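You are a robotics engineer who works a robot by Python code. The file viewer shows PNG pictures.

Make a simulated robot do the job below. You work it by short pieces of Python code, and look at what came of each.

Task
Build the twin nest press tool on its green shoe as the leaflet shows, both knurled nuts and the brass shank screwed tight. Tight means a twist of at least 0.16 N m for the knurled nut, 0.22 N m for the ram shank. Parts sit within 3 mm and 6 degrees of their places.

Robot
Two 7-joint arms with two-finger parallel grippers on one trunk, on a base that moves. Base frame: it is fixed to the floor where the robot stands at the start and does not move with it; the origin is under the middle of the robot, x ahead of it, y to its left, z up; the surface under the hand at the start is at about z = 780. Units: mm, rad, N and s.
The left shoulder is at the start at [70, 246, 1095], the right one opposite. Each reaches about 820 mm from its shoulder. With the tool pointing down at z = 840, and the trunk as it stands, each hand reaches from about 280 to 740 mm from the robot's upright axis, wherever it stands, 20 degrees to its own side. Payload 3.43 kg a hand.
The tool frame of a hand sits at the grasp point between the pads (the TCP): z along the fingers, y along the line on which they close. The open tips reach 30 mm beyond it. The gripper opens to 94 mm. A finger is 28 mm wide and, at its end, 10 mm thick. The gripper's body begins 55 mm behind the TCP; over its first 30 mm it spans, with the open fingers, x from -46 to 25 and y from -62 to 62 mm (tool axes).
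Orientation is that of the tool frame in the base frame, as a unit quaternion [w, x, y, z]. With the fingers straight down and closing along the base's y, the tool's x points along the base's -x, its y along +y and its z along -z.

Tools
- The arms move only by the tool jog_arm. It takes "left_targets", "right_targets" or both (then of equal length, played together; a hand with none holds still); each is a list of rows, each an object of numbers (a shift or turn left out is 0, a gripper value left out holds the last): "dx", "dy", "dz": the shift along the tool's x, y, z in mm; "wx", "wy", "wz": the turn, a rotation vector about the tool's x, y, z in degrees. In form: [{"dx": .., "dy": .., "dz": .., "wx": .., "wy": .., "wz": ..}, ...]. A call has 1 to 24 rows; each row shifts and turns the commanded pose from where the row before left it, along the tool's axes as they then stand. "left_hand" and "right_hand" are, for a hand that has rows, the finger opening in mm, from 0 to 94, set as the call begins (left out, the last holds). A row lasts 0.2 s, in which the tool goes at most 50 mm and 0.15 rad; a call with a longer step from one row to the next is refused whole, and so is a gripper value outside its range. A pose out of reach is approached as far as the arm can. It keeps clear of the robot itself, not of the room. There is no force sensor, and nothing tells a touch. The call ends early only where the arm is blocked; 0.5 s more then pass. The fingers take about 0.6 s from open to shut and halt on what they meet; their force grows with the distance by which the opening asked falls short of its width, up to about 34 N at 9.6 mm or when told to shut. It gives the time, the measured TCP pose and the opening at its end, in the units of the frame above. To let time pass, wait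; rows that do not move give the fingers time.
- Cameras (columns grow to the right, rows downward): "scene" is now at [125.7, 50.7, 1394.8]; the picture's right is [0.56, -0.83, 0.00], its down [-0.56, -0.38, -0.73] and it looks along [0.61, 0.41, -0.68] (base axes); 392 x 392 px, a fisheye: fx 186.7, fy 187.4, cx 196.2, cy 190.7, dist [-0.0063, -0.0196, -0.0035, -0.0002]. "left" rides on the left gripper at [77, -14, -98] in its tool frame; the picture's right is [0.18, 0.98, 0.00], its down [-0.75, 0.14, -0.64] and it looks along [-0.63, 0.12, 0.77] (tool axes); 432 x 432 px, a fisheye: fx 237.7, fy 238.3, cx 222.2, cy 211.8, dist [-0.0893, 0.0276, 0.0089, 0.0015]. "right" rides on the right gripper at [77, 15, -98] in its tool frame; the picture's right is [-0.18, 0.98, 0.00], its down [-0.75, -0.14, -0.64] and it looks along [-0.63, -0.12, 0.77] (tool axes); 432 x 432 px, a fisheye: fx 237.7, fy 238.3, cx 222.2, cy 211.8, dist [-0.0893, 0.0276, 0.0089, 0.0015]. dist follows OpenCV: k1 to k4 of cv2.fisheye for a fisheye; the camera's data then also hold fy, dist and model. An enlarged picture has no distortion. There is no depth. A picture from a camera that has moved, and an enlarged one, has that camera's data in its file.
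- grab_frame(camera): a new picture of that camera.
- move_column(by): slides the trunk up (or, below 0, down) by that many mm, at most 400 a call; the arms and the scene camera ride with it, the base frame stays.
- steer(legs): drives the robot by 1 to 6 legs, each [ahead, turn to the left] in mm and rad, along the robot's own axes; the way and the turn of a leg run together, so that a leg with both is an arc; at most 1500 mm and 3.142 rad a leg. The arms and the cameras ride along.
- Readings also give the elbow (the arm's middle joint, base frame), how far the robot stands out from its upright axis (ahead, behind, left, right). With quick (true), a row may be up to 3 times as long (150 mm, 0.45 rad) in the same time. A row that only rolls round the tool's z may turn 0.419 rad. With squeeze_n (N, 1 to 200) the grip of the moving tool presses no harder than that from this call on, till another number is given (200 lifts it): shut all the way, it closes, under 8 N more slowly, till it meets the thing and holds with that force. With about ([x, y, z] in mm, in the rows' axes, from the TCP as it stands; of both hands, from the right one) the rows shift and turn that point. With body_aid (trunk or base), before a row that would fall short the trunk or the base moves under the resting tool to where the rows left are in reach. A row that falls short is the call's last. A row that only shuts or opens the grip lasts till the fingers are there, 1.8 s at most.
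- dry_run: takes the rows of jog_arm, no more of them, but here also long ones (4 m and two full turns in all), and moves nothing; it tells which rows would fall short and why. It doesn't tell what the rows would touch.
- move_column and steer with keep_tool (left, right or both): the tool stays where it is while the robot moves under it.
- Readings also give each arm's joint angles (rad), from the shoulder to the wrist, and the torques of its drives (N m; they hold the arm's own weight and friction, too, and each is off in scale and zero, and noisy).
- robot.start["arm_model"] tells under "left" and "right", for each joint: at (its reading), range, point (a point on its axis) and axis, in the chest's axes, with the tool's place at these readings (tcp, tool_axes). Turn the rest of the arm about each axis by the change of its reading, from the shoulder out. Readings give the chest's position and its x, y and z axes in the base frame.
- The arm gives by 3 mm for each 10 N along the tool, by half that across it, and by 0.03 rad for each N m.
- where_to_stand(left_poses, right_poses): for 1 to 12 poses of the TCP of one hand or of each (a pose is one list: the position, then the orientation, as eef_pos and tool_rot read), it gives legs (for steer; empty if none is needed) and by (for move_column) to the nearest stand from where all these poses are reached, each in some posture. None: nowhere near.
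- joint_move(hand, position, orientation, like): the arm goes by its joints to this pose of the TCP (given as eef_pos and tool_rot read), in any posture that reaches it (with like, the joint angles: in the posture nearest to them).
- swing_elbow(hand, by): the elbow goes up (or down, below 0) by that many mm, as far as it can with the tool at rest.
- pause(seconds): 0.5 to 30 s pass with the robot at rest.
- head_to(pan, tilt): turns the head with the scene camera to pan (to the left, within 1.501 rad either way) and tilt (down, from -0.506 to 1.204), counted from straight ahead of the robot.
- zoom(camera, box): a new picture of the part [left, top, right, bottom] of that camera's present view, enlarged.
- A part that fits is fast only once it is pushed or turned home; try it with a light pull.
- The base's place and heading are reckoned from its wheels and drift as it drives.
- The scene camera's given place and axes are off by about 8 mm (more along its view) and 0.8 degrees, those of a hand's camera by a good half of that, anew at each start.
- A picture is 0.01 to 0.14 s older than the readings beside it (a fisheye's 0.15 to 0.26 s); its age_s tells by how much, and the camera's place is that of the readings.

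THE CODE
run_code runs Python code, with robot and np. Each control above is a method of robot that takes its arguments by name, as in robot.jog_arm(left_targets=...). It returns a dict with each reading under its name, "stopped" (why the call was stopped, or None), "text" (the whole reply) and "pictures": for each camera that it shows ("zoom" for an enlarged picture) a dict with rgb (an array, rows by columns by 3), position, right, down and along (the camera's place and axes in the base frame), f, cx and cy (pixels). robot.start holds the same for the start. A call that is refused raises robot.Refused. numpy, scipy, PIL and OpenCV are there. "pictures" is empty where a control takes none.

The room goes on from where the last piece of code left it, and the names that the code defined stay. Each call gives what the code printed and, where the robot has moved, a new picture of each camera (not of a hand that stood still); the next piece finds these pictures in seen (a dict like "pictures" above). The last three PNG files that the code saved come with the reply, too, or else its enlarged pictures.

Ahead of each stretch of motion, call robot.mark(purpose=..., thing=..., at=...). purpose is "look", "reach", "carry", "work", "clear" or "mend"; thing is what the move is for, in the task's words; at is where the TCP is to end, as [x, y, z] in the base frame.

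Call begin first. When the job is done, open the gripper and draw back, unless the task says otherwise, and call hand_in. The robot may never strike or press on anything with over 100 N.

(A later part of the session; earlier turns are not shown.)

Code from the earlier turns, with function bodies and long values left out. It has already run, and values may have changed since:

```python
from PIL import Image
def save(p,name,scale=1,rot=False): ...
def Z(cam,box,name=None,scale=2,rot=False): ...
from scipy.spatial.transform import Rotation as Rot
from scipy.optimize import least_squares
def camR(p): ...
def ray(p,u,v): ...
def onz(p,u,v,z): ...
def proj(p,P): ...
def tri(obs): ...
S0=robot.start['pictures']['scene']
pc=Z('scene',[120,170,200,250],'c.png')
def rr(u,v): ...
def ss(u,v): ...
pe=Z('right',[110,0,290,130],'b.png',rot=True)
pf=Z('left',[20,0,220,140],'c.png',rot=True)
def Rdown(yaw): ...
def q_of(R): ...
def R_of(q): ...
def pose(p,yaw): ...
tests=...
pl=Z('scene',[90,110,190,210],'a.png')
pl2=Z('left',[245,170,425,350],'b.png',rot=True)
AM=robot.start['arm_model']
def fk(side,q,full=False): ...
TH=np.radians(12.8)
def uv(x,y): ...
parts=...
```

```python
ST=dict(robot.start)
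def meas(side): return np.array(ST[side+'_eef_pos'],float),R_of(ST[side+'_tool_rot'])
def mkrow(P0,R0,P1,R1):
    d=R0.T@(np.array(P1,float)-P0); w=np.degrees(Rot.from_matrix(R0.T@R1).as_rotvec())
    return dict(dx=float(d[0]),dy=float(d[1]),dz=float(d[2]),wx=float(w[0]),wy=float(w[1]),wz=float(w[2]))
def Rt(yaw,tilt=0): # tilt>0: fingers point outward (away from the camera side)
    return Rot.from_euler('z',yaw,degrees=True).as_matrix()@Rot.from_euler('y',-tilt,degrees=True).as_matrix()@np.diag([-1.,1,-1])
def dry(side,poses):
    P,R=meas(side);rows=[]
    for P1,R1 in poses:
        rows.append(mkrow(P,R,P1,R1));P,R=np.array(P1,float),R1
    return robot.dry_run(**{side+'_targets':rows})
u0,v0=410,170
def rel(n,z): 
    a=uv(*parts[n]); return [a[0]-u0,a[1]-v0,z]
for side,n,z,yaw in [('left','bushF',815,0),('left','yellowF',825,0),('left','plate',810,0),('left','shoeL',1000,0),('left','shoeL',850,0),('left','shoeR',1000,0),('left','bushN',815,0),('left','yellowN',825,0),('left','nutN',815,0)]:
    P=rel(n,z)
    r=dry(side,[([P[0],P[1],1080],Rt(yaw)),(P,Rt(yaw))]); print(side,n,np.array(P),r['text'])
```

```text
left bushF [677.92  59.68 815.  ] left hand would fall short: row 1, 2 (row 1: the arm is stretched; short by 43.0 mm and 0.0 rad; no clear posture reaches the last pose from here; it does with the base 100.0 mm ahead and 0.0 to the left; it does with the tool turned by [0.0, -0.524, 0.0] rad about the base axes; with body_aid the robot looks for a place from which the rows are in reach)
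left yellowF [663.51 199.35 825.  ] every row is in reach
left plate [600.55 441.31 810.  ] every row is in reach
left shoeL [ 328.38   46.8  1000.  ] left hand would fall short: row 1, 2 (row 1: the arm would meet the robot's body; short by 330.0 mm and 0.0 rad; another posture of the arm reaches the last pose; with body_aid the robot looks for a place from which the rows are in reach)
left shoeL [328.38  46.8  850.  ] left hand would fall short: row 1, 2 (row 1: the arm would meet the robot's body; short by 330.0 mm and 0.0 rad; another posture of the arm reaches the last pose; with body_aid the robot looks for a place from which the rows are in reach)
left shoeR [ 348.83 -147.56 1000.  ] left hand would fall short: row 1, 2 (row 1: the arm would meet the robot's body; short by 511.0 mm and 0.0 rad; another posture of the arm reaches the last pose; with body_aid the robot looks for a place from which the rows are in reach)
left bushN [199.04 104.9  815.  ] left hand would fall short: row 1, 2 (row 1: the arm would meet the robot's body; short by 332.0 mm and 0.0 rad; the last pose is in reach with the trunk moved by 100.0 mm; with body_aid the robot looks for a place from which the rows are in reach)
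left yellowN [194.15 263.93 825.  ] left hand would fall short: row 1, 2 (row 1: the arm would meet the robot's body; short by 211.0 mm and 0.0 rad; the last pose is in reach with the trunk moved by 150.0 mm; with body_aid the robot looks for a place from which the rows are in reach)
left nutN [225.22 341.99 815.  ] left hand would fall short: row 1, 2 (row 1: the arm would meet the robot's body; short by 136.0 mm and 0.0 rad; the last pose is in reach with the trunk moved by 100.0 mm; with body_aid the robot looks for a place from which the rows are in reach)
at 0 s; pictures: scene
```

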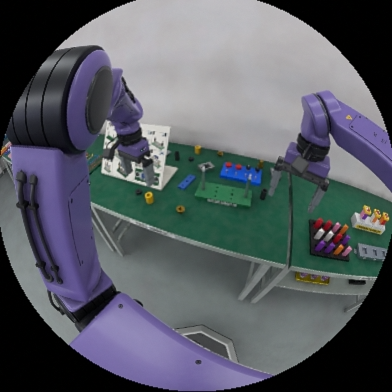

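```python
def ik(side,P,R,q0,elz=None,w=0.02,chest=np.array([0,0,1095.])):
    rg=np.array(AM[side]['range']); P=np.array(P,float)-chest
    def f(q):
        p,r,pts=fk(side,q,True)
        e=list(p-P)+list(200*Rot.from_matrix(R.T@r).as_rotvec())
        if elz is not None: e.append(w*(pts[3][2]+chest[2]-elz))
        else: e+=list(0.1*(q-q0))
        return e
    s=least_squares(f,np.clip(q0,rg[:,0]+1e-3,rg[:,1]-1e-3),bounds=(rg[:,0],rg[:,1]))
    p,r,pts=fk(side,s.x,True)
    return s.x,np.linalg.norm(s.fun[:6]),pts[3]+chest
qL=np.array(ST['left_joint angles']);qR=np.array(ST['right_joint angles'])
for P in [(420,150,1050),(400,40,1000),(400,40,850),(400,-150,850),(580,0,850),(650,100,820),(260,100,820)]:
    for elz in (1300,1200,1100):
        q,e,el=ik('left',P,Rt(0),qL,elz); print('L',P,q,round(e,1),el)
for P in [(420,-200,1050),(400,40,850),(400,-150,1000),(580,-100,850),(650,-200,820)]:
    for elz in (1300,1200,1100):
        q,e,el=ik('right',P,Rt(0),qR,elz); print('R',P,q,round(e,1),el)
```

```text
L (420, 150, 1050) [ 2.64  0.64  0.82  1.99 -0.35 -1.59  1.4 ] 0.0 [ 205.98  401.76 1300.  ]
L (420, 150, 1050) [ 2.1   0.84  1.42  1.99 -0.47 -2.03  1.83] 0.0 [ 258.31  441.63 1200.  ]
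L (420, 150, 1050) [ 1.53  0.77  2.04  1.99 -0.31 -2.63  2.34] 0.0 [ 296.24  429.07 1100.  ]
L (400, 40, 1000) [ 2.97 -0.22  0.5   1.95  0.43 -1.09  0.74] 0.0 [ 143.9   167.93 1365.55]
L (400, 40, 1000) [ 2.97 -0.22  0.5   1.95  0.43 -1.09  0.74] 0.0 [ 143.9   167.86 1365.53]
L (400, 40, 1000) [ 2.97 -0.22  0.5   1.95  0.43 -1.09  0.74] 0.1 [ 143.9   167.78 1365.51]
L (400, 40, 850) [ 2.64 -0.4   0.43  1.98  0.37 -0.63  0.55] 0.0 [ 219.65  121.41 1311.34]
L (400, 40, 850) [ 2.64 -0.4   0.43  1.98  0.37 -0.63  0.55] 0.0 [ 219.68  121.41 1311.32]
L (400, 40, 850) [ 2.64 -0.4   0.43  1.98  0.37 -0.63  0.55] 0.1 [ 219.71  121.41 1311.3 ]
L (400, -150, 850) [ 2.16 -0.4   0.87  1.39 -0.37 -1.09  1.55] 0.1 [ 295.04  112.12 1221.95]
L (400, -150, 850) [ 2.03 -0.31  0.98  1.39 -0.57 -1.2   1.69] 0.0 [ 316.9   133.33 1200.  ]
L (400, -150, 850) [ 1.61 -0.14  1.38  1.39 -1.   -1.66  2.02] 0.0 [ 352.62  177.01 1100.  ]
L (580, 0, 850) [ 2.09 -0.4   0.22  1.06  0.31 -1.15  0.76] 0.1 [ 314.26  128.22 1200.57]
L (580, 0, 850) [ 2.07 -0.35  0.28  1.06  0.21 -1.16  0.81] 0.0 [ 319.07  138.21 1200.  ]
L (580, 0, 850) [ 1.61  0.1   1.32  1.06 -0.92 -1.65  1.43] 0.0 [ 360.94  247.39 1100.  ]
L (650, 100, 820) [ 1.83 -0.24  0.06  0.73  0.36 -1.28  0.6 ] 0.2 [ 348.98  175.82 1138.73]
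L (650, 100, 820) [ 1.83 -0.24  0.06  0.73  0.36 -1.28  0.6 ] 0.1 [ 349.02  175.81 1138.47]
L (650, 100, 820) [ 1.8  -0.4  -0.35  0.73  0.85 -1.33  0.46] 0.0 [ 339.47  142.17 1130.61]
L (260, 100, 820) [ 2.82 -0.4   0.6   2.51  0.8  -0.22  0.03] 0.0 [ 174.56  117.41 1334.3 ]
L (260, 100, 820) [ 2.82 -0.4   0.6   2.51  0.79 -0.22  0.03] 0.0 [ 174.6   117.41 1334.28]
L (260, 100, 820) [ 2.82 -0.4   0.6   2.51  0.79 -0.22  0.03] 0.1 [ 174.65  117.41 1334.26]
R (420, -200, 1050) [ 2.76  0.72  0.65  2.03  1.85  1.59 -2.8 ] 0.0 [ 176.59 -423.35 1300.  ]
R (420, -200, 1050) [ 2.21  0.97  1.3   2.03  1.32  2.03 -2.8 ] 0.0 [ 224.15 -469.76 1200.  ]
R (420, -200, 1050) [ 1.63  0.96  1.94  2.03  0.82  2.49 -3.  ] 0.0 [ 258.   -467.33 1117.41]
R (400, 40, 850) [ 2.51 -0.4   0.6   1.78  2.83  0.74 -2.53] 0.0 [ 242.46 -117.85 1290.99]
R (400, 40, 850) [ 1.99  0.1   1.04  1.78  1.6   1.22 -2.01] 0.0 [ 341.3  -249.26 1200.  ]
R (400, 40, 850) [ 1.61  0.24  1.39  1.78  1.07  1.67 -2.11] 0.0 [ 357.91 -287.63 1100.  ]
R (400, -150, 1000) [ 2.64  0.63  0.73  2.13  1.88  1.39 -2.55] 0.0 [ 206.54 -401.39 1300.  ]
R (400, -150, 1000) [ 2.14  0.87  1.27  2.13  1.38  1.82 -2.53] 0.0 [ 249.48 -449.94 1200.  ]
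R (400, -150, 1000) [ 1.55  0.87  1.88  2.13  0.87  2.31 -2.71] 0.0 [ 278.13 -449.62 1100.  ]
R (580, -100, 850) [ 2.16 -0.11  0.3   1.3   2.62  1.03 -3.  ] 0.0 [ 324.14 -205.04 1230.46]
R (580, -100, 850) [ 2.02  0.15  0.66  1.3   2.03  1.19 -2.77] 0.0 [ 340.11 -272.   1200.  ]
R (580, -100, 850) [ 1.61  0.41  1.35  1.3   1.17  1.65 -2.76] 0.0 [ 347.22 -334.4  1100.  ]
R (650, -200, 820) [ 1.71  0.36  0.97  0.99  1.59  1.39 -3.  ] 9.5 [ 348.8  -326.13 1118.09]
R (650, -200, 820) [ 1.71  0.36  0.98  0.99  1.58  1.4  -3.  ] 9.5 [ 348.74 -326.59 1117.29]
R (650, -200, 820) [ 1.71  0.37  0.99  0.99  1.57  1.4  -3.  ] 9.5 [ 348.67 -327.05 1116.49]
at 0 s; pictures: none, as the robot has not moved
```

```python
for side,ps in [('left',[((420,300,1080),0)]),('left',[((420,200,1050),0),((400,50,900),0)]),('left',[((420,200,1050),-30),((400,50,900),-30)]),('left',[((420,300,900),0),((400,50,850),0),((400,-140,850),0)]),
   ('right',[((420,-200,1080),0)]),('right',[((420,-150,1000),0),((400,-150,850),0),((400,40,850),0)]),('right',[((420,-150,1000),0),((340,-150,1000),0)]),('right',[((420,-150,900),0),((340,-150,850),0),((340,0,850),0)]),('right',[((580,-100,900),0),((680,-200,820),0)])]:
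    r=dry(side,[(p,Rt(y)) for p,y in ps]); print(side,ps,r['text'])
print(r.keys())
```

```text
left [((420, 300, 1080), 0)] left hand would fall short: row 1 (row 1: the arm would meet the robot's body; short by 41.0 mm and 0.0 rad; another posture of the arm reaches the last pose; with body_aid the robot looks for a place from which the rows are in reach)
left [((420, 200, 1050), 0), ((400, 50, 900), 0)] left hand would fall short: row 1, 2 (row 1: the arm would meet the robot's body; short by 135.0 mm and 0.0 rad; another posture of the arm reaches the last pose; with body_aid the robot looks for a place from which the rows are in reach)
left [((420, 200, 1050), -30), ((400, 50, 900), -30)] left hand would fall short: row 1, 2 (row 1: the arm would meet the robot's body; short by 135.0 mm and 0.279 rad; another posture of the arm reaches the last pose; with body_aid the robot looks for a place from which the rows are in reach)
left [((420, 300, 900), 0), ((400, 50, 850), 0), ((400, -140, 850), 0)] left hand would fall short: row 2 (row 2: the arm would meet the robot's body; short by 11.0 mm and 0.0 rad; another posture of the arm reaches the last pose; with body_aid the robot looks for a place from which the rows are in reach)
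right [((420, -200, 1080), 0)] every row is in reach
right [((420, -150, 1000), 0), ((400, -150, 850), 0), ((400, 40, 850), 0)] every row is in reach
right [((420, -150, 1000), 0), ((340, -150, 1000), 0)] every row is in reach
right [((420, -150, 900), 0), ((340, -150, 850), 0), ((340, 0, 850), 0)] every row is in reach
right [((580, -100, 900), 0), ((680, -200, 820), 0)] right hand would fall short: row 2 (row 2: joint 7 at its end (1 is at the shoulder); short by 64.0 mm and 0.0 rad; another posture of the arm reaches the last pose; with body_aid the robot looks for a place from which the rows are in reach)
dict_keys(['stopped', 'text', 'right hand would fall short', 'pictures'])
at 0 s; pictures: scene
```

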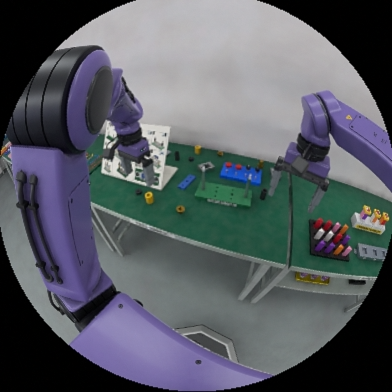

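```python
def ik(side,P,R,q0,elz=None,w=0.05,chest=np.array([0,0,1095.])):
    rg=np.array(AM[side]['range']); P=np.array(P,float)-chest
    def f(q):
        p,r,pts=fk(side,q,True)
        e=list(p-P)+list(200*Rot.from_matrix(R.T@r).as_rotvec())
        if elz is not None: e.append(w*(pts[3][2]+chest[2]-elz))
        else: e+=list(0.1*(q-q0))
        return e
    s=least_squares(f,np.clip(q0,rg[:,0]+1e-3,rg[:,1]-1e-3),bounds=(rg[:,0],rg[:,1]))
    p,r,pts=fk(side,s.x,True)
    return s.x,np.linalg.norm(s.fun[:6]),pts[3]+chest
for side,sg in (('left',1),('right',-1)):
  for q0 in (np.array([2.1,.8,1.4,2,-.47,-2,1.8]),np.array([2.1,.8,1.4,2,1.3,2,-2.5]),np.array([2.1,.8,1.4,2,1.3,2,2.5])):
    for P,elz in [((420,200,1050),1220),((400,40,1000),1200),((400,40,850),1200),((400,-100,850),1180),((580,50,850),1160),((650,200,820),1110),((260,100,820),1200)]:
        q,e,el=ik(side,(P[0],sg*P[1],P[2]),Rt(0),q0,elz); print(side,P,q,round(e,1),el)
    print()
```

```text
left (420, 200, 1050) [ 2.34  0.95  1.15  2.03 -0.46 -1.94  1.62] 0.0 [ 215.07  465.32 1220.  ]
left (400, 40, 1000) [ 1.99  0.52  1.43  1.95 -0.63 -1.83  1.97] 0.0 [ 314.23  364.55 1200.  ]
left (400, 40, 850) [ 2.01  0.37  0.99  1.98 -0.98 -1.23  1.77] 0.0 [ 329.2   326.65 1200.  ]
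left (400, -100, 850) [ 1.92 -0.07  1.1   1.58 -0.83 -1.3   1.84] 0.0 [ 344.51  200.17 1180.  ]
left (580, 50, 850) [ 1.86  0.15  0.93  1.2  -0.66 -1.37  1.23] 0.0 [ 352.93  266.39 1160.  ]
left (650, 200, 820) [ 1.68  0.33  1.    0.9  -0.72 -1.46  0.88] 0.0 [ 351.7   317.49 1110.  ]
left (260, 100, 820) [ 2.06  0.53  0.86  2.51 -1.36 -1.14  2.17] 0.0 [ 310.32  372.29 1200.  ]

left (420, 200, 1050) [ 2.34  0.95  1.15  2.03  1.42  1.94 -2.78] 0.0 [ 215.03  465.34 1220.  ]
left (400, 40, 1000) [ 1.99  0.52  1.43  1.95  1.36  1.83 -2.32] 0.0 [ 314.21  364.59 1200.  ]
left (400, 40, 850) [ 2.01  0.37  0.99  1.98  1.48  1.23 -2.06] 0.0 [ 329.19  326.7  1200.  ]
left (400, -100, 850) [ 1.92 -0.07  1.11  1.58  1.59  1.3  -2.03] 0.0 [ 344.52  200.22 1180.  ]
left (580, 50, 850) [ 1.86  0.15  0.93  1.2   1.7   1.37 -2.69] 0.0 [ 352.92  266.46 1160.  ]
left (650, 200, 820) [ 1.71  0.37  0.99  0.99  1.57  1.4  -3.  ] 9.5 [ 348.63  327.2  1116.53]
left (260, 100, 820) [ 2.06  0.53  0.86  2.51  1.16  1.14 -1.59] 0.0 [ 310.29  372.35 1200.  ]

left (420, 200, 1050) [1.42 0.89 2.18 2.03 0.42 2.85 3.  ] 0.6 [ 271.75  455.37 1081.08]
left (400, 40, 1000) [1.21 0.39 2.19 1.91 0.1  2.86 3.  ] 50.6 [ 334.71  335.22 1013.45]
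left (400, 40, 850) [ 0.7   0.32  2.24  1.98 -0.45  2.86  3.  ] 7.3 [266.6  315.01 891.9 ]
left (400, -100, 850) [ 0.73 -0.16  2.18  1.58 -0.72  2.86  3.  ] 7.2 [270.57 176.86 895.93]
left (580, 50, 850) [ 1.03  0.12  2.28  1.19 -0.09  2.38  3.  ] 0.8 [329.05 258.18 963.09]
left (650, 200, 820) [1.28 0.38 1.9  0.89 0.62 1.9  3.  ] 0.6 [ 340.09  327.28 1023.42]
left (260, 100, 820) [ 0.18  0.57  2.34  2.51 -0.67  2.86  3.  ] 17.5 [135.09 383.91 847.13]

right (420, 200, 1050) [ 2.34  0.95  1.15  2.03 -0.46 -1.94  1.62] 0.0 [ 215.3  -465.36 1220.  ]
right (400, 40, 1000) [ 1.99  0.52  1.43  1.95 -0.63 -1.82  1.97] 0.0 [ 314.31 -364.44 1200.  ]
right (400, 40, 850) [ 2.01  0.36  0.99  1.98 -0.97 -1.23  1.77] 0.0 [ 329.22 -326.52 1200.  ]
right (400, -100, 850) [ 1.92 -0.07  1.1   1.58 -0.82 -1.3   1.84] 0.0 [ 344.33 -200.   1180.  ]
right (580, 50, 850) [ 1.86  0.15  0.93  1.2  -0.66 -1.37  1.23] 0.0 [ 352.86 -266.16 1160.  ]
right (650, 200, 820) [ 1.68  0.33  1.    0.9  -0.71 -1.46  0.88] 0.0 [ 351.72 -317.3  1110.  ]
right (260, 100, 820) [ 2.06  0.53  0.86  2.51 -1.36 -1.14  2.17] 0.0 [ 310.45 -372.13 1200.  ]

right (420, 200, 1050) [ 2.34  0.95  1.15  2.03  1.43  1.94 -2.78] 0.0 [ 215.28 -465.37 1220.  ]
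right (400, 40, 1000) [ 1.99  0.52  1.43  1.95  1.36  1.82 -2.32] 0.0 [ 314.3  -364.46 1200.  ]
right (400, 40, 850) [ 2.01  0.36  0.99  1.98  1.49  1.23 -2.06] 0.0 [ 329.22 -326.54 1200.  ]
right (400, -100, 850) [ 1.92 -0.07  1.1   1.58  1.59  1.3  -2.03] 0.0 [ 344.33 -200.03 1180.  ]
right (580, 50, 850) [ 1.86  0.15  0.93  1.2   1.7   1.37 -2.69] 0.0 [ 352.86 -266.19 1160.  ]
right (650, 200, 820) [ 1.71  0.37  0.99  0.99  1.57  1.4  -3.  ] 9.5 [ 348.65 -327.15 1116.31]
right (260, 100, 820) [ 2.06  0.53  0.86  2.51  1.16  1.14 -1.59] 0.0 [ 310.43 -372.16 1200.  ]

right (420, 200, 1050) [1.42 0.89 2.18 2.03 0.42 2.85 3.  ] 0.6 [ 272.01 -455.29 1080.95]
right (400, 40, 1000) [1.21 0.39 2.19 1.91 0.1  2.86 3.  ] 50.7 [ 334.75 -335.05 1013.43]
right (400, 40, 850) [ 0.7   0.32  2.24  1.98 -0.45  2.86  3.  ] 7.4 [ 266.58 -314.88  891.86]
right (400, -100, 850) [ 0.73 -0.16  2.18  1.58 -0.72  2.86  3.  ] 7.2 [ 270.42 -176.68  896.08]
right (580, 50, 850) [ 1.03  0.12  2.28  1.19 -0.09  2.38  3.  ] 0.8 [ 329.   -257.96  963.16]
right (650, 200, 820) [1.28 0.38 1.9  0.89 0.62 1.9  3.  ] 0.6 [ 340.12 -327.08 1023.36]
right (260, 100, 820) [ 0.18  0.57  2.34  2.51 -0.67  2.86  3.  ] 17.6 [ 134.99 -383.84  847.  ]
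at 0 s; pictures: none, as the robot has not moved
```

```python
def upd(r):
    for k,v in r.items():
        if k not in('pictures','text','stopped'): ST[k]=v
    if r.get('stopped'): print('STOPPED',r['stopped'])
    return r
def show(side=None):
    for s in ([side] if side else ['left','right']):
        P,R=meas(s)
        yaw=np.degrees(np.arctan2(-R[0,1],R[1,1])); tilt=np.degrees(np.arctan2(R[:,2]@np.array([np.cos(np.radians(yaw)),np.sin(np.radians(yaw)),0]),-R[2,2]))
        print(s,P,'yaw %.2f tilt %.2f roll %.2f'%(yaw,tilt,np.degrees(np.arcsin(R[2,1]))),'w',ST[s+'_width'],'q',np.array(ST[s+'_joint angles']),'elb',ST[s+'_elbow'])
    print('t',ST['t'],'base',ST['robot x, y, heading'],'chest',ST['chest position'])
qn=np.array([2.1,.8,1.4,2,-.47,-2,1.8])
PR=(470,-170,1060);RR=Rt(0)
qr,e,el=ik('right',PR,RR,qn,1220);print(qr,e,el)
PL=(350,230,1090);RL=Rt(-80,15)
ql,e,el=ik('left',PL,RL,qn,1230);print(ql,e,el)
robot.mark(purpose='reach',thing='dowel pins in the tray',at=list(PR))
r=upd(robot.joint_move(hand='right',position=list(PR),orientation=q_of(RR),like=[float(a) for a in qr]));print(r['text'])
robot.mark(purpose='clear',thing='leaflet',at=list(PL))
r=upd(robot.joint_move(hand='left',position=list(PL),orientation=q_of(RL),like=[float(a) for a in ql]))
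show()
```

```text
[ 2.19  0.78  1.27  1.8  -0.46 -1.98  1.62] 2.463119998954337e-13 [ 258.74 -429.2  1220.  ]
[ 2.97  1.23  0.7   2.24 -0.28 -1.82  0.05] 0.14137340683819227 [ 111.86  512.99 1203.46]
t: 5.1
left_eef_pos: [397.5, 453.5, 1055.6]
left_tool_rot: [0.0, -0.001, 1.0, 0.001]
left_width: 94.0
left_joint angles: [2.843, -0.117, -0.716, 1.887, 0.684, -1.321, -0.447]
left_joint torques: [9.76, -4.41, -2.66, -5.8, -0.2, 0.06, -0.03]
left_elbow: [176.4, 232.7, 1364.8]
right_eef_pos: [469.6, -171.0, 1060.6]
right_tool_rot: [0.001, -0.002, 1.0, 0.0]
right_width: 93.9
right_joint angles: [2.286, 0.756, 1.159, 1.805, -0.449, -1.901, 1.55]
right_joint torques: [13.94, -3.13, 8.38, -4.7, -0.11, -0.26, 0.15]
right_elbow: [251.6, -425.7, 1235.8]
trunk travel left (down, up): [-675.0, 165.0]
robot x, y, heading: [-2.2, -1.3, 0.001]
stands out: [524.0, 272.0, 516.0, 501.0]
chest position: [-0.2, 0.2, 1095.7]
chest axes: [[1.0, 0.0, -0.0001], [0.0, 1.0, 0.0], [0.0001, 0.0, 1.0]]
head pan, tilt: [0.59, 0.745]
left [ 349.5  229.4 1088.9] yaw -80.11 tilt 15.08 roll -0.08 w 94.0 q [ 2.81  1.28  0.88  2.24 -0.29 -1.89  0.12] elb [120.6, 518.0, 1188.7]
right [ 469.8 -171.2 1060.4] yaw 0.11 tilt 0.11 roll -0.00 w 93.9 q [ 2.29  0.75  1.16  1.8  -0.45 -1.9   1.55] elb [251.6, -425.7, 1235.8]
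t 8.3 base [-2.2, -1.3, 0.001] chest [-0.3, -0.8, 1093.4]
at 8 s; pictures: scene, right, left
```

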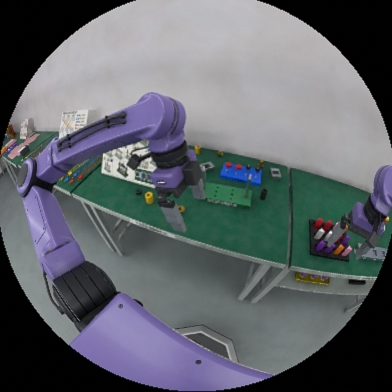

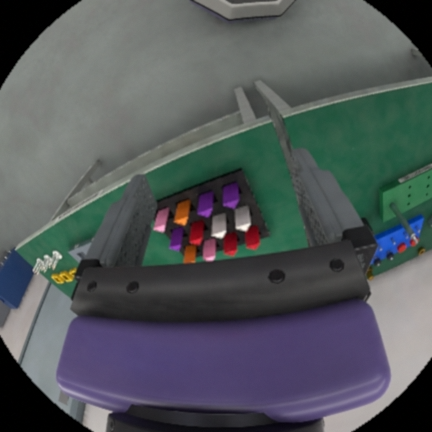

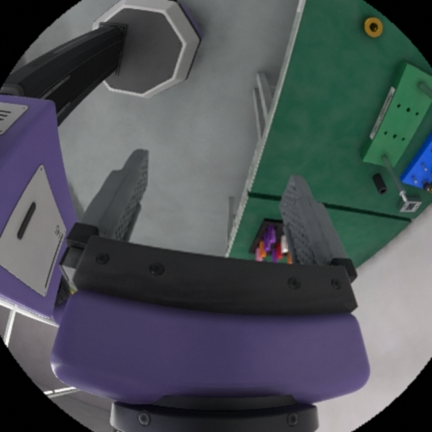

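```python
tx,ty=313.8+2.2,266.1+1.3
a=np.arctan2(ty,tx)-0.001;d=np.hypot(tx,ty)
robot.mark(purpose='reach',thing='tool bench with the green shoe',at=[810.,204.,1060.])
r=upd(robot.steer(legs=[[0.,float(a)],[float(d),0.]]))
show()
```

```text
left [ 446.3  658.  1090.2] yaw -41.34 tilt 15.12 roll -0.06 w 94.0 q [ 2.81  1.28  0.87  2.24 -0.29 -1.89  0.12] elb [89.5, 740.8, 1188.4]
right [ 789.3  421.4 1059.6] yaw 38.79 tilt 0.15 roll 0.07 w 93.9 q [ 2.29  0.75  1.15  1.8  -0.45 -1.9   1.55] elb [779.4, 86.8, 1235.2]
t 13.1 base [316.1, 257.9, 0.677] chest [318.9, 259.6, 1095.7]
at 13 s; pictures: scene, right, left
```

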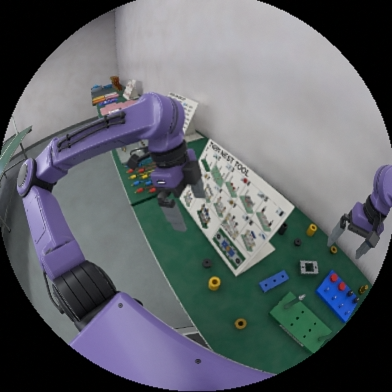

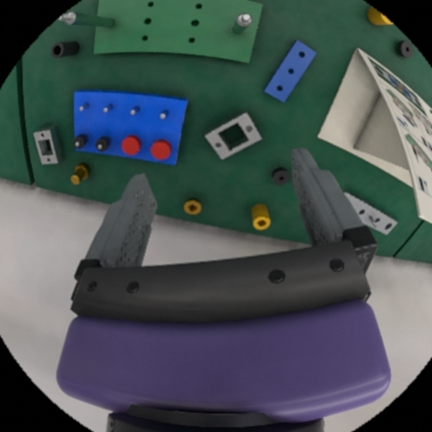

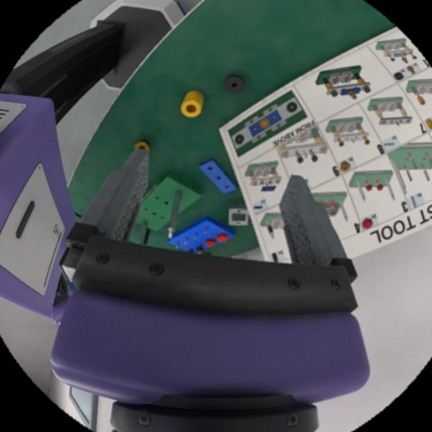

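```python
def Zr(cam,c,s,name=None,ang=0,scale=2):
    box=[c[0]-s/2,c[1]-s/2,c[0]+s/2,c[1]+s/2]
    p=robot.zoom(camera=cam,box=[float(b) for b in box])['pictures']['zoom']
    if name:
        im=Image.fromarray(p['rgb']); im=im.resize((im.width*scale,im.height*scale),Image.LANCZOS).rotate(ang,Image.BICUBIC); im.save(name)
    return p
_=Zr('left',(265,125),90,'a.png',155)
_=Zr('left',(300,150),72,'b.png',160)
_=Zr('left',(340,85),72,'c.png',165)
```

```text
at 13 s; pictures: a.png, b.png, c.png
```

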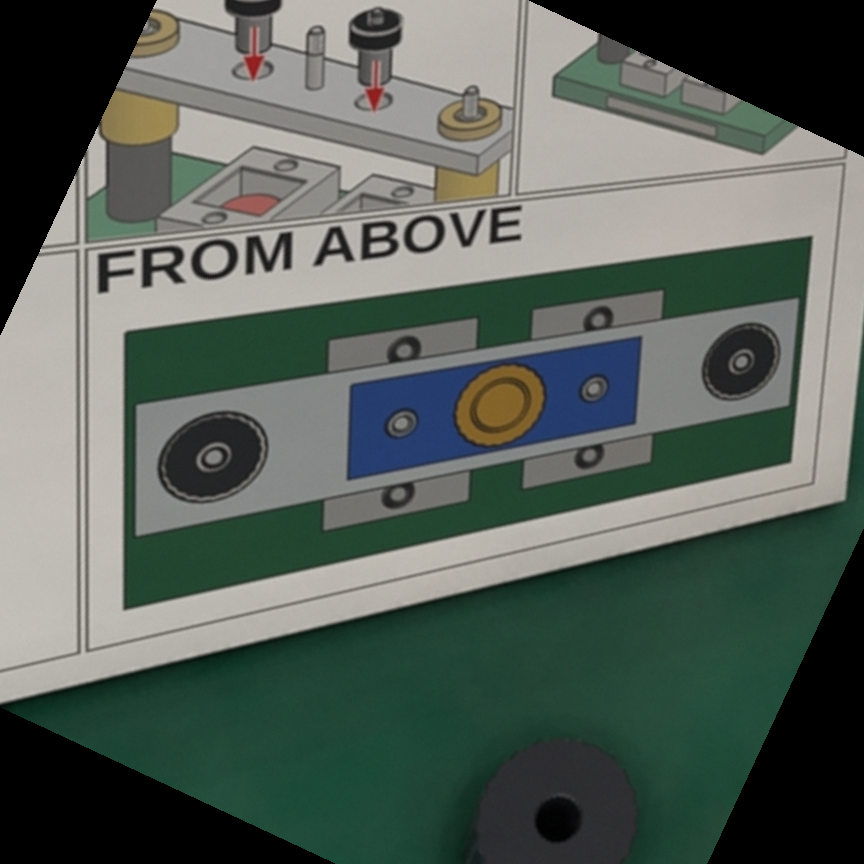

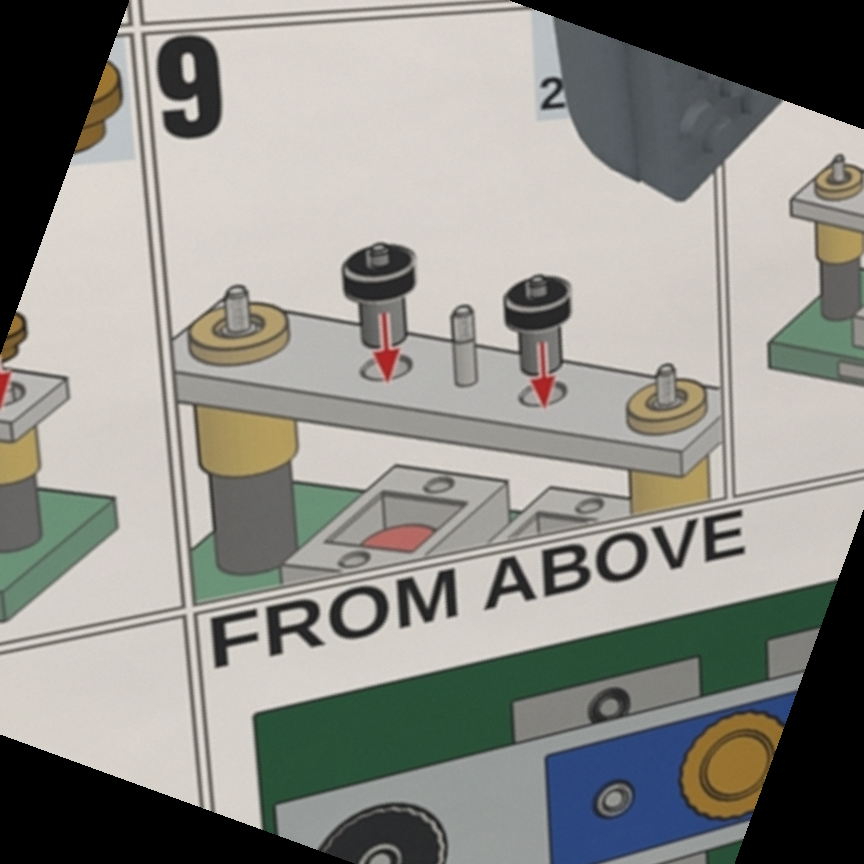

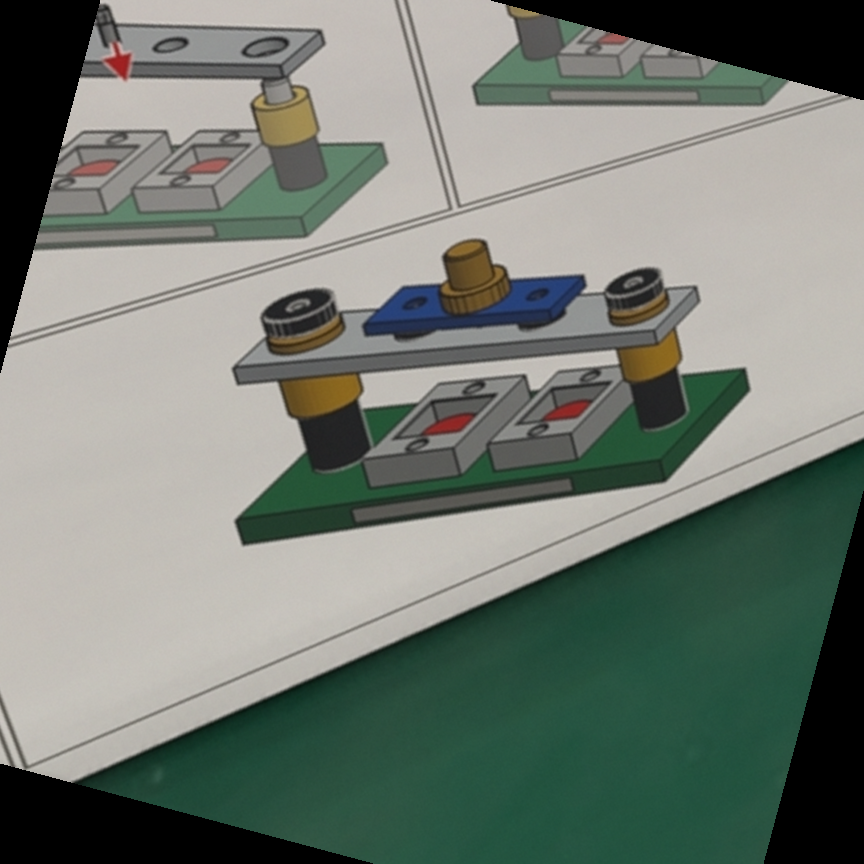

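```python
_=Zr('left',(265,185),72,'a.png',160)
_=Zr('left',(350,190),100,'b.png',165)
_=Zr('left',(355,135),80,'c.png',165)
```

```text
at 13 s; pictures: a.png, b.png, c.png
```

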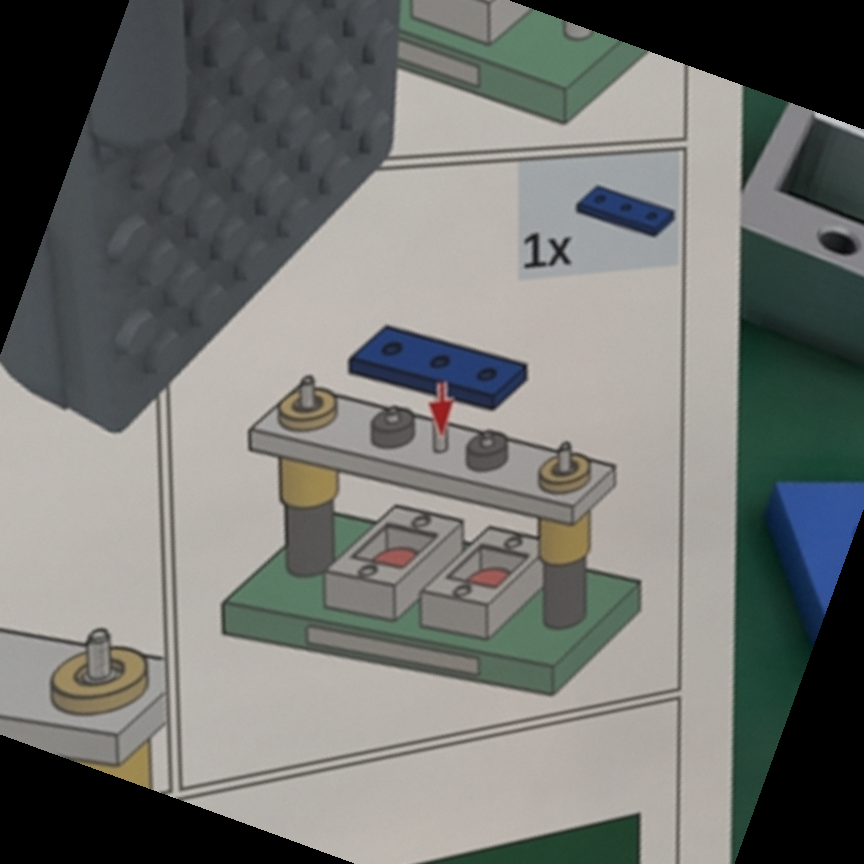

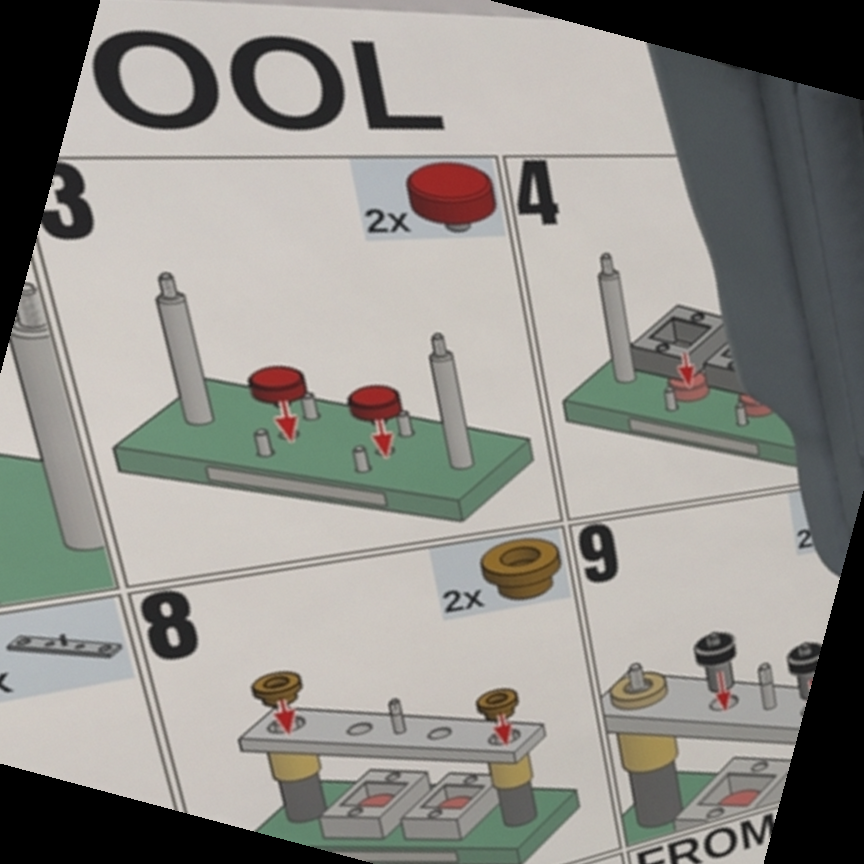

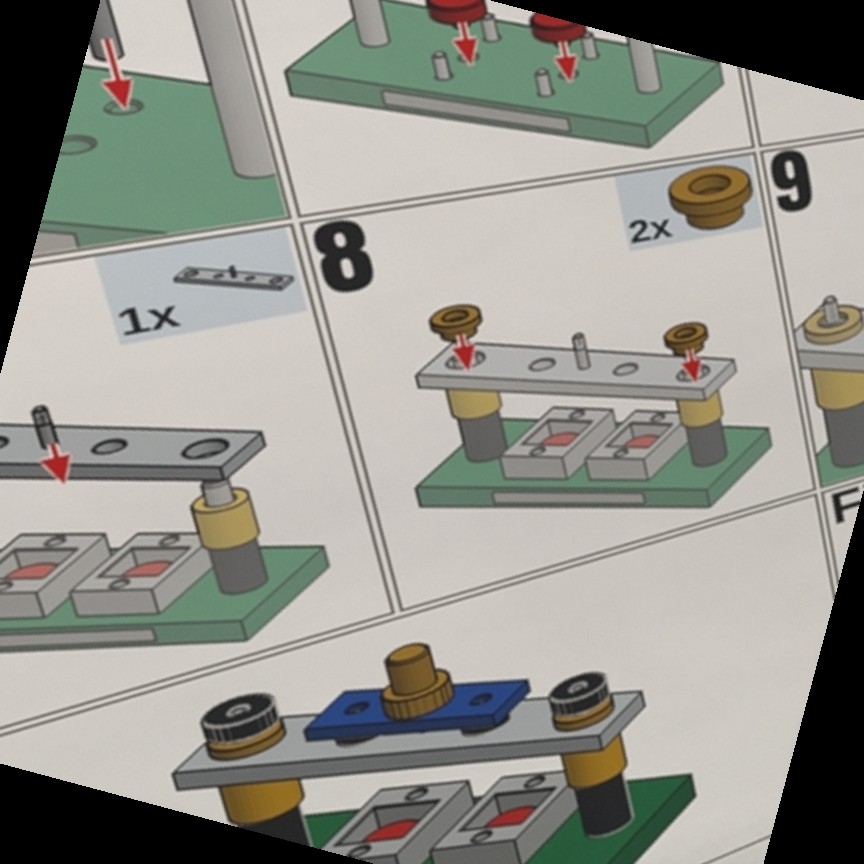

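```python
_=Zr('scene',(250,195),100,'a.png',35)
_=Zr('scene',(243,195),65,'b.png',35)
_=Zr('left',(396,70),72,'c.png',165)
```

```text
at 13 s; pictures: a.png, b.png, c.png
```

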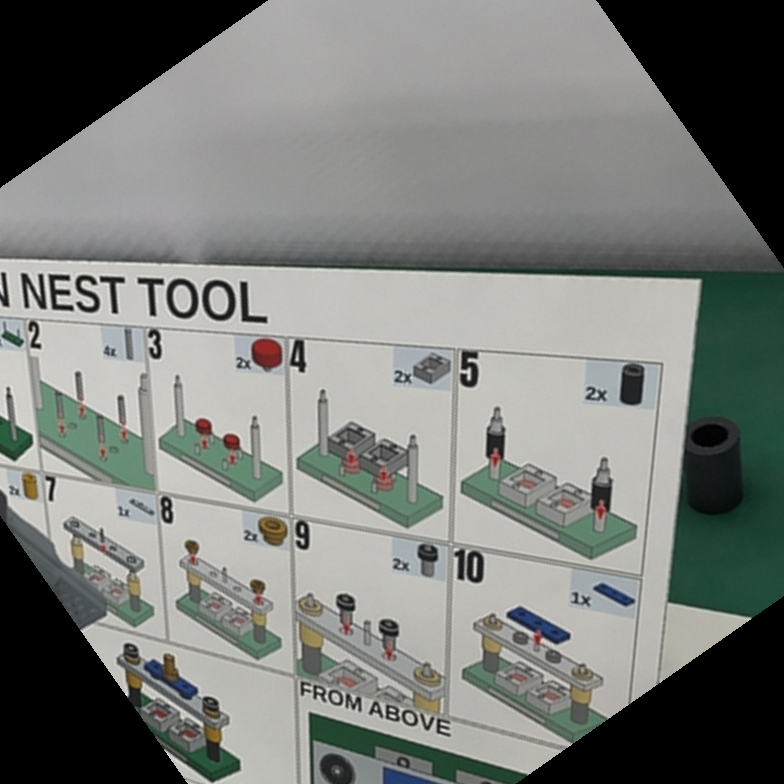

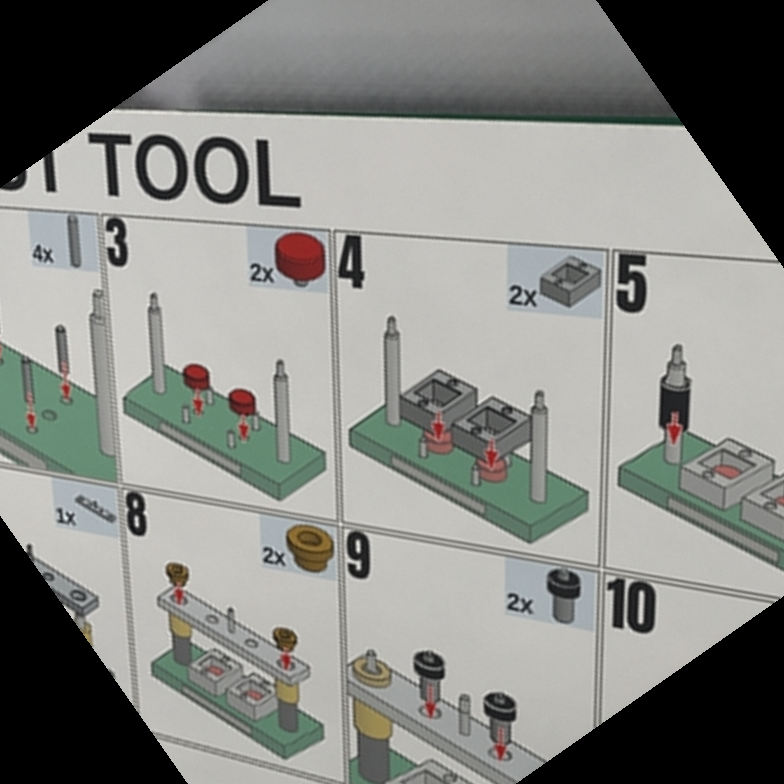

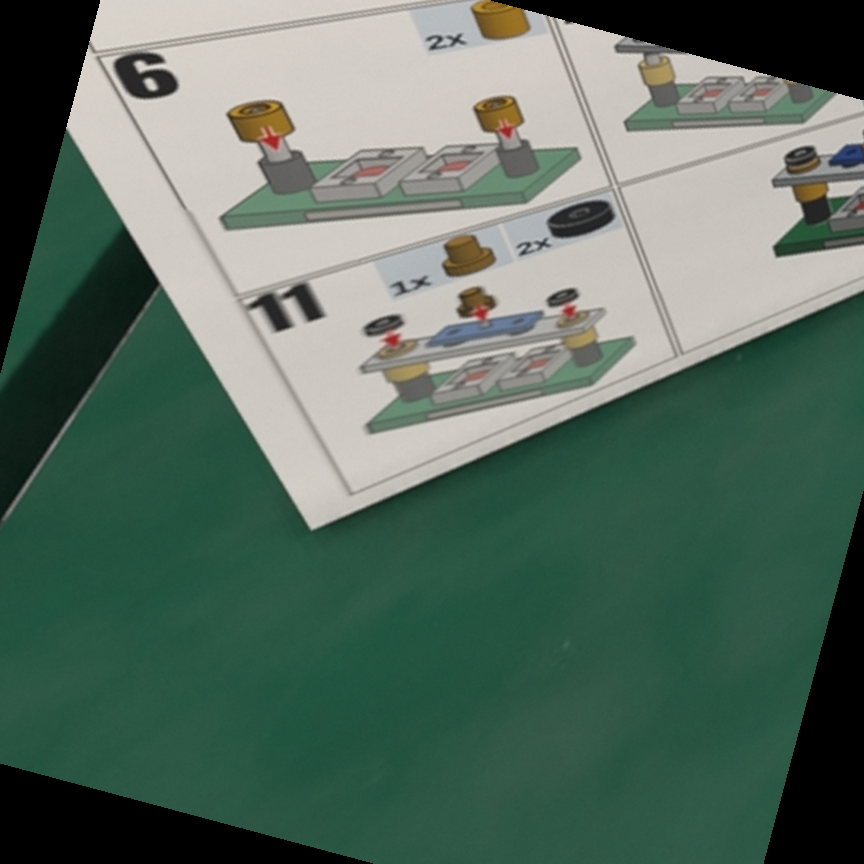

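```python
V={}
STAND=1
def shot(key,cam,c,s=72,name=None,rot=None,scale=2):
    box=[c[0]-s/2,c[1]-s/2,c[0]+s/2,c[1]+s/2]
    r=robot.zoom(camera=cam,box=[float(b) for b in box]); p=r['pictures']['zoom']
    if rot is None: rot=(cam!='scene')
    p['cam']=cam;p['rot']=rot;p['stand']=STAND;p['scale']=scale
    if cam!='scene': p['tP'],p['tR']=meas(cam)
    V[key]=p
    if name: save(p,name,scale,rot)
    return p
def px(p,u,v):  # displayed pixel -> picture pixel
    n=p['rgb'].shape[0];m=p['rgb'].shape[1];s=p.get('scale',2)
    u=(u+.5)/s-.5;v=(v+.5)/s-.5
    return (m-1-u,n-1-v) if p.get('rot') else (u,v)
shot('s1_tray','right',(125,130),110,'a.png')
shot('s1_plate','right',(368,212),72,'b.png')
shot('s1_far','right',(240,170),110,'c.png')
shot('s1_shoe','right',(175,40),80)
shot('s1_strap','right',(290,70),72)
shot('s1_nest2','right',(62,155),72)
shot('s1_sc_shoe','scene',(300,320),65)
shot('s1_sc_tray','scene',(338,296),65)
```

```text
at 13 s; pictures: a.png, b.png, c.png
```

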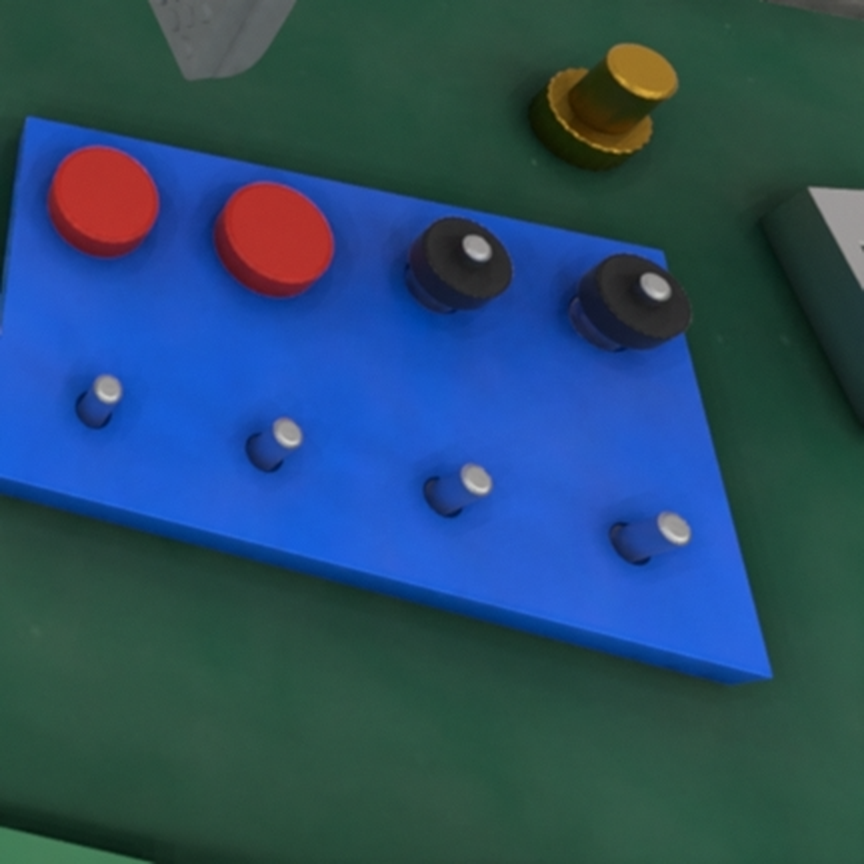

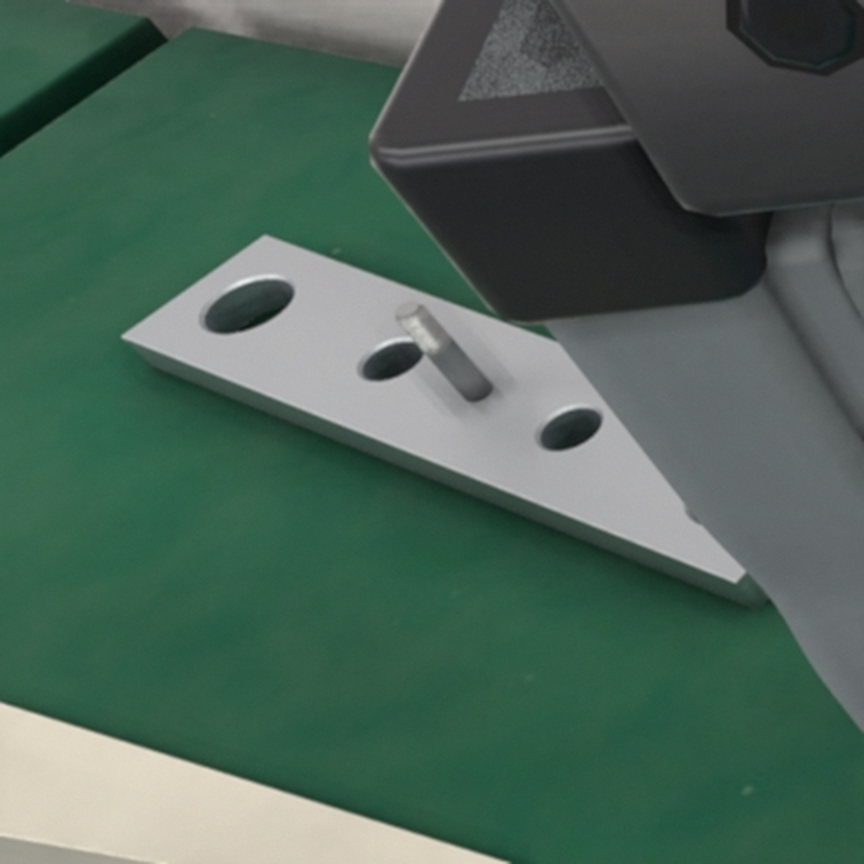

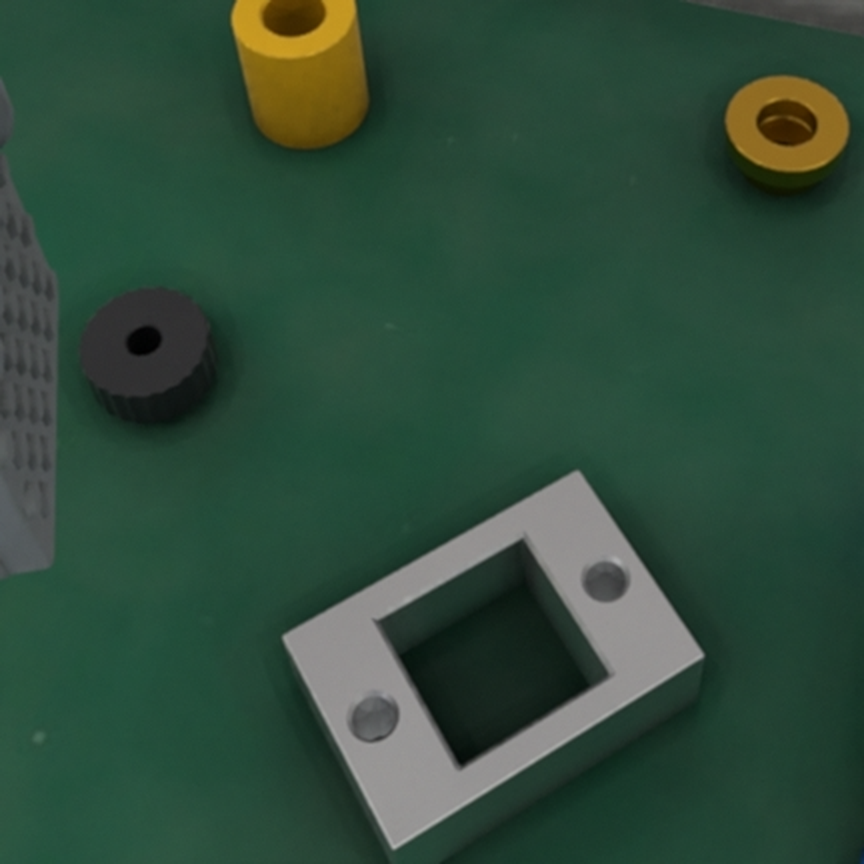

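```python
S1=robot.grab_frame(camera='scene')['pictures']['scene']
X,e=tri([(S1,293.5,207.5),(pl,*ss(654,215))]);print(X,e,uv(*X[:2]))
X=onz(S1,238,274,785);print(X,uv(*X[:2]))
p=V['s1_plate']
for a in [(124,337),(266,236),(737,582),(247,304),(393,359),(478,391),(570,428)]:
    X=onz(p,*px(p,*a),797);print(X,uv(*X[:2]))
```

```text
[ 717.73  584.72 1059.04] [np.float64(1.1712790095473848), np.float64(1.1712790095473142)] [829.44 411.18]
[592.46 561.27 785.  ] [702.08 416.06]
[795.84 967.55 797.  ] [990.42 767.19]
[844.06 973.02 797.  ] [1038.65  761.84]
[820.82 728.93 797.  ] [961.92 528.96]
[822.31 948.25 797.  ] [1011.96  742.5 ]
[829.01 886.58 797.  ] [1004.83  680.88]
[832.74 852.33 797.  ] [1000.87  646.66]
[836.02 815.77 797.  ] [995.98 610.28]
at 13 s; pictures: none, as the robot has not moved
```

```python
robot.mark(purpose='reach',thing='dowel pins in the tray',at=[812.,197.,1060.])
r=upd(robot.steer(legs=[[0.,-0.454]]))
r=upd(robot.head_to(pan=-0.05,tilt=0.95))
STAND=2
show()
```

```text
left [ 606.6  560.7 1088.9] yaw -67.21 tilt 15.01 roll 0.04 w 94.0 q [ 2.81  1.28  0.87  2.24 -0.29 -1.88  0.12] elb [321.6, 791.6, 1188.0]
right [ 813.   197.5 1061.1] yaw 12.86 tilt 0.13 roll 0.10 w 93.9 q [ 2.29  0.75  1.15  1.8  -0.45 -1.9   1.55] elb [656.1, -103.5, 1237.8]
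t 16.6 base [319.6, 259.8, 0.225] chest [317.6, 259.1, 1094.4]
at 17 s; pictures: scene, right, left
```

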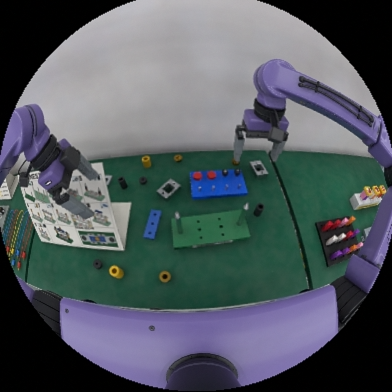

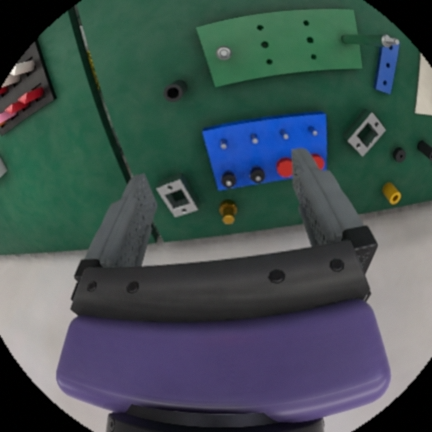

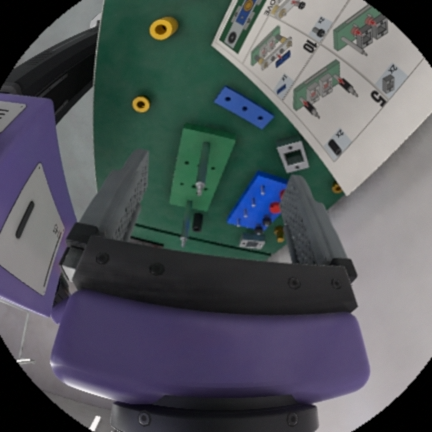

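```python
shot('A_r_shoe','right',(287,45),72,'a.png')
shot('A_l_shoe','left',(200,170),90,'b.png')
shot('A_s_shoe','scene',(211,225),84,'c.png')
print({k:v for k,v in V['A_r_shoe'].items() if k!='rgb'})
```

```text
{'position': array([ 734.1,  194.1, 1158. ]), 'right': array([-0.04,  1.  , -0.  ]), 'down': array([0.76, 0.03, 0.64]), 'along': array([ 0.64,  0.02, -0.77]), 'f': 565.1, 'cx': -21.2, 'cy': 791.4, 'age_s': 0.25, 'cam': 'right', 'rot': True, 'stand': 2, 'scale': 2, 'tP': array([ 813. ,  197.5, 1061.1]), 'tR': array([[-0.97, -0.22,  0.  ],
       [-0.22,  0.97,  0.  ],
       [-0.  ,  0.  , -1.  ]])}
at 17 s; pictures: a.png, b.png, c.png
```

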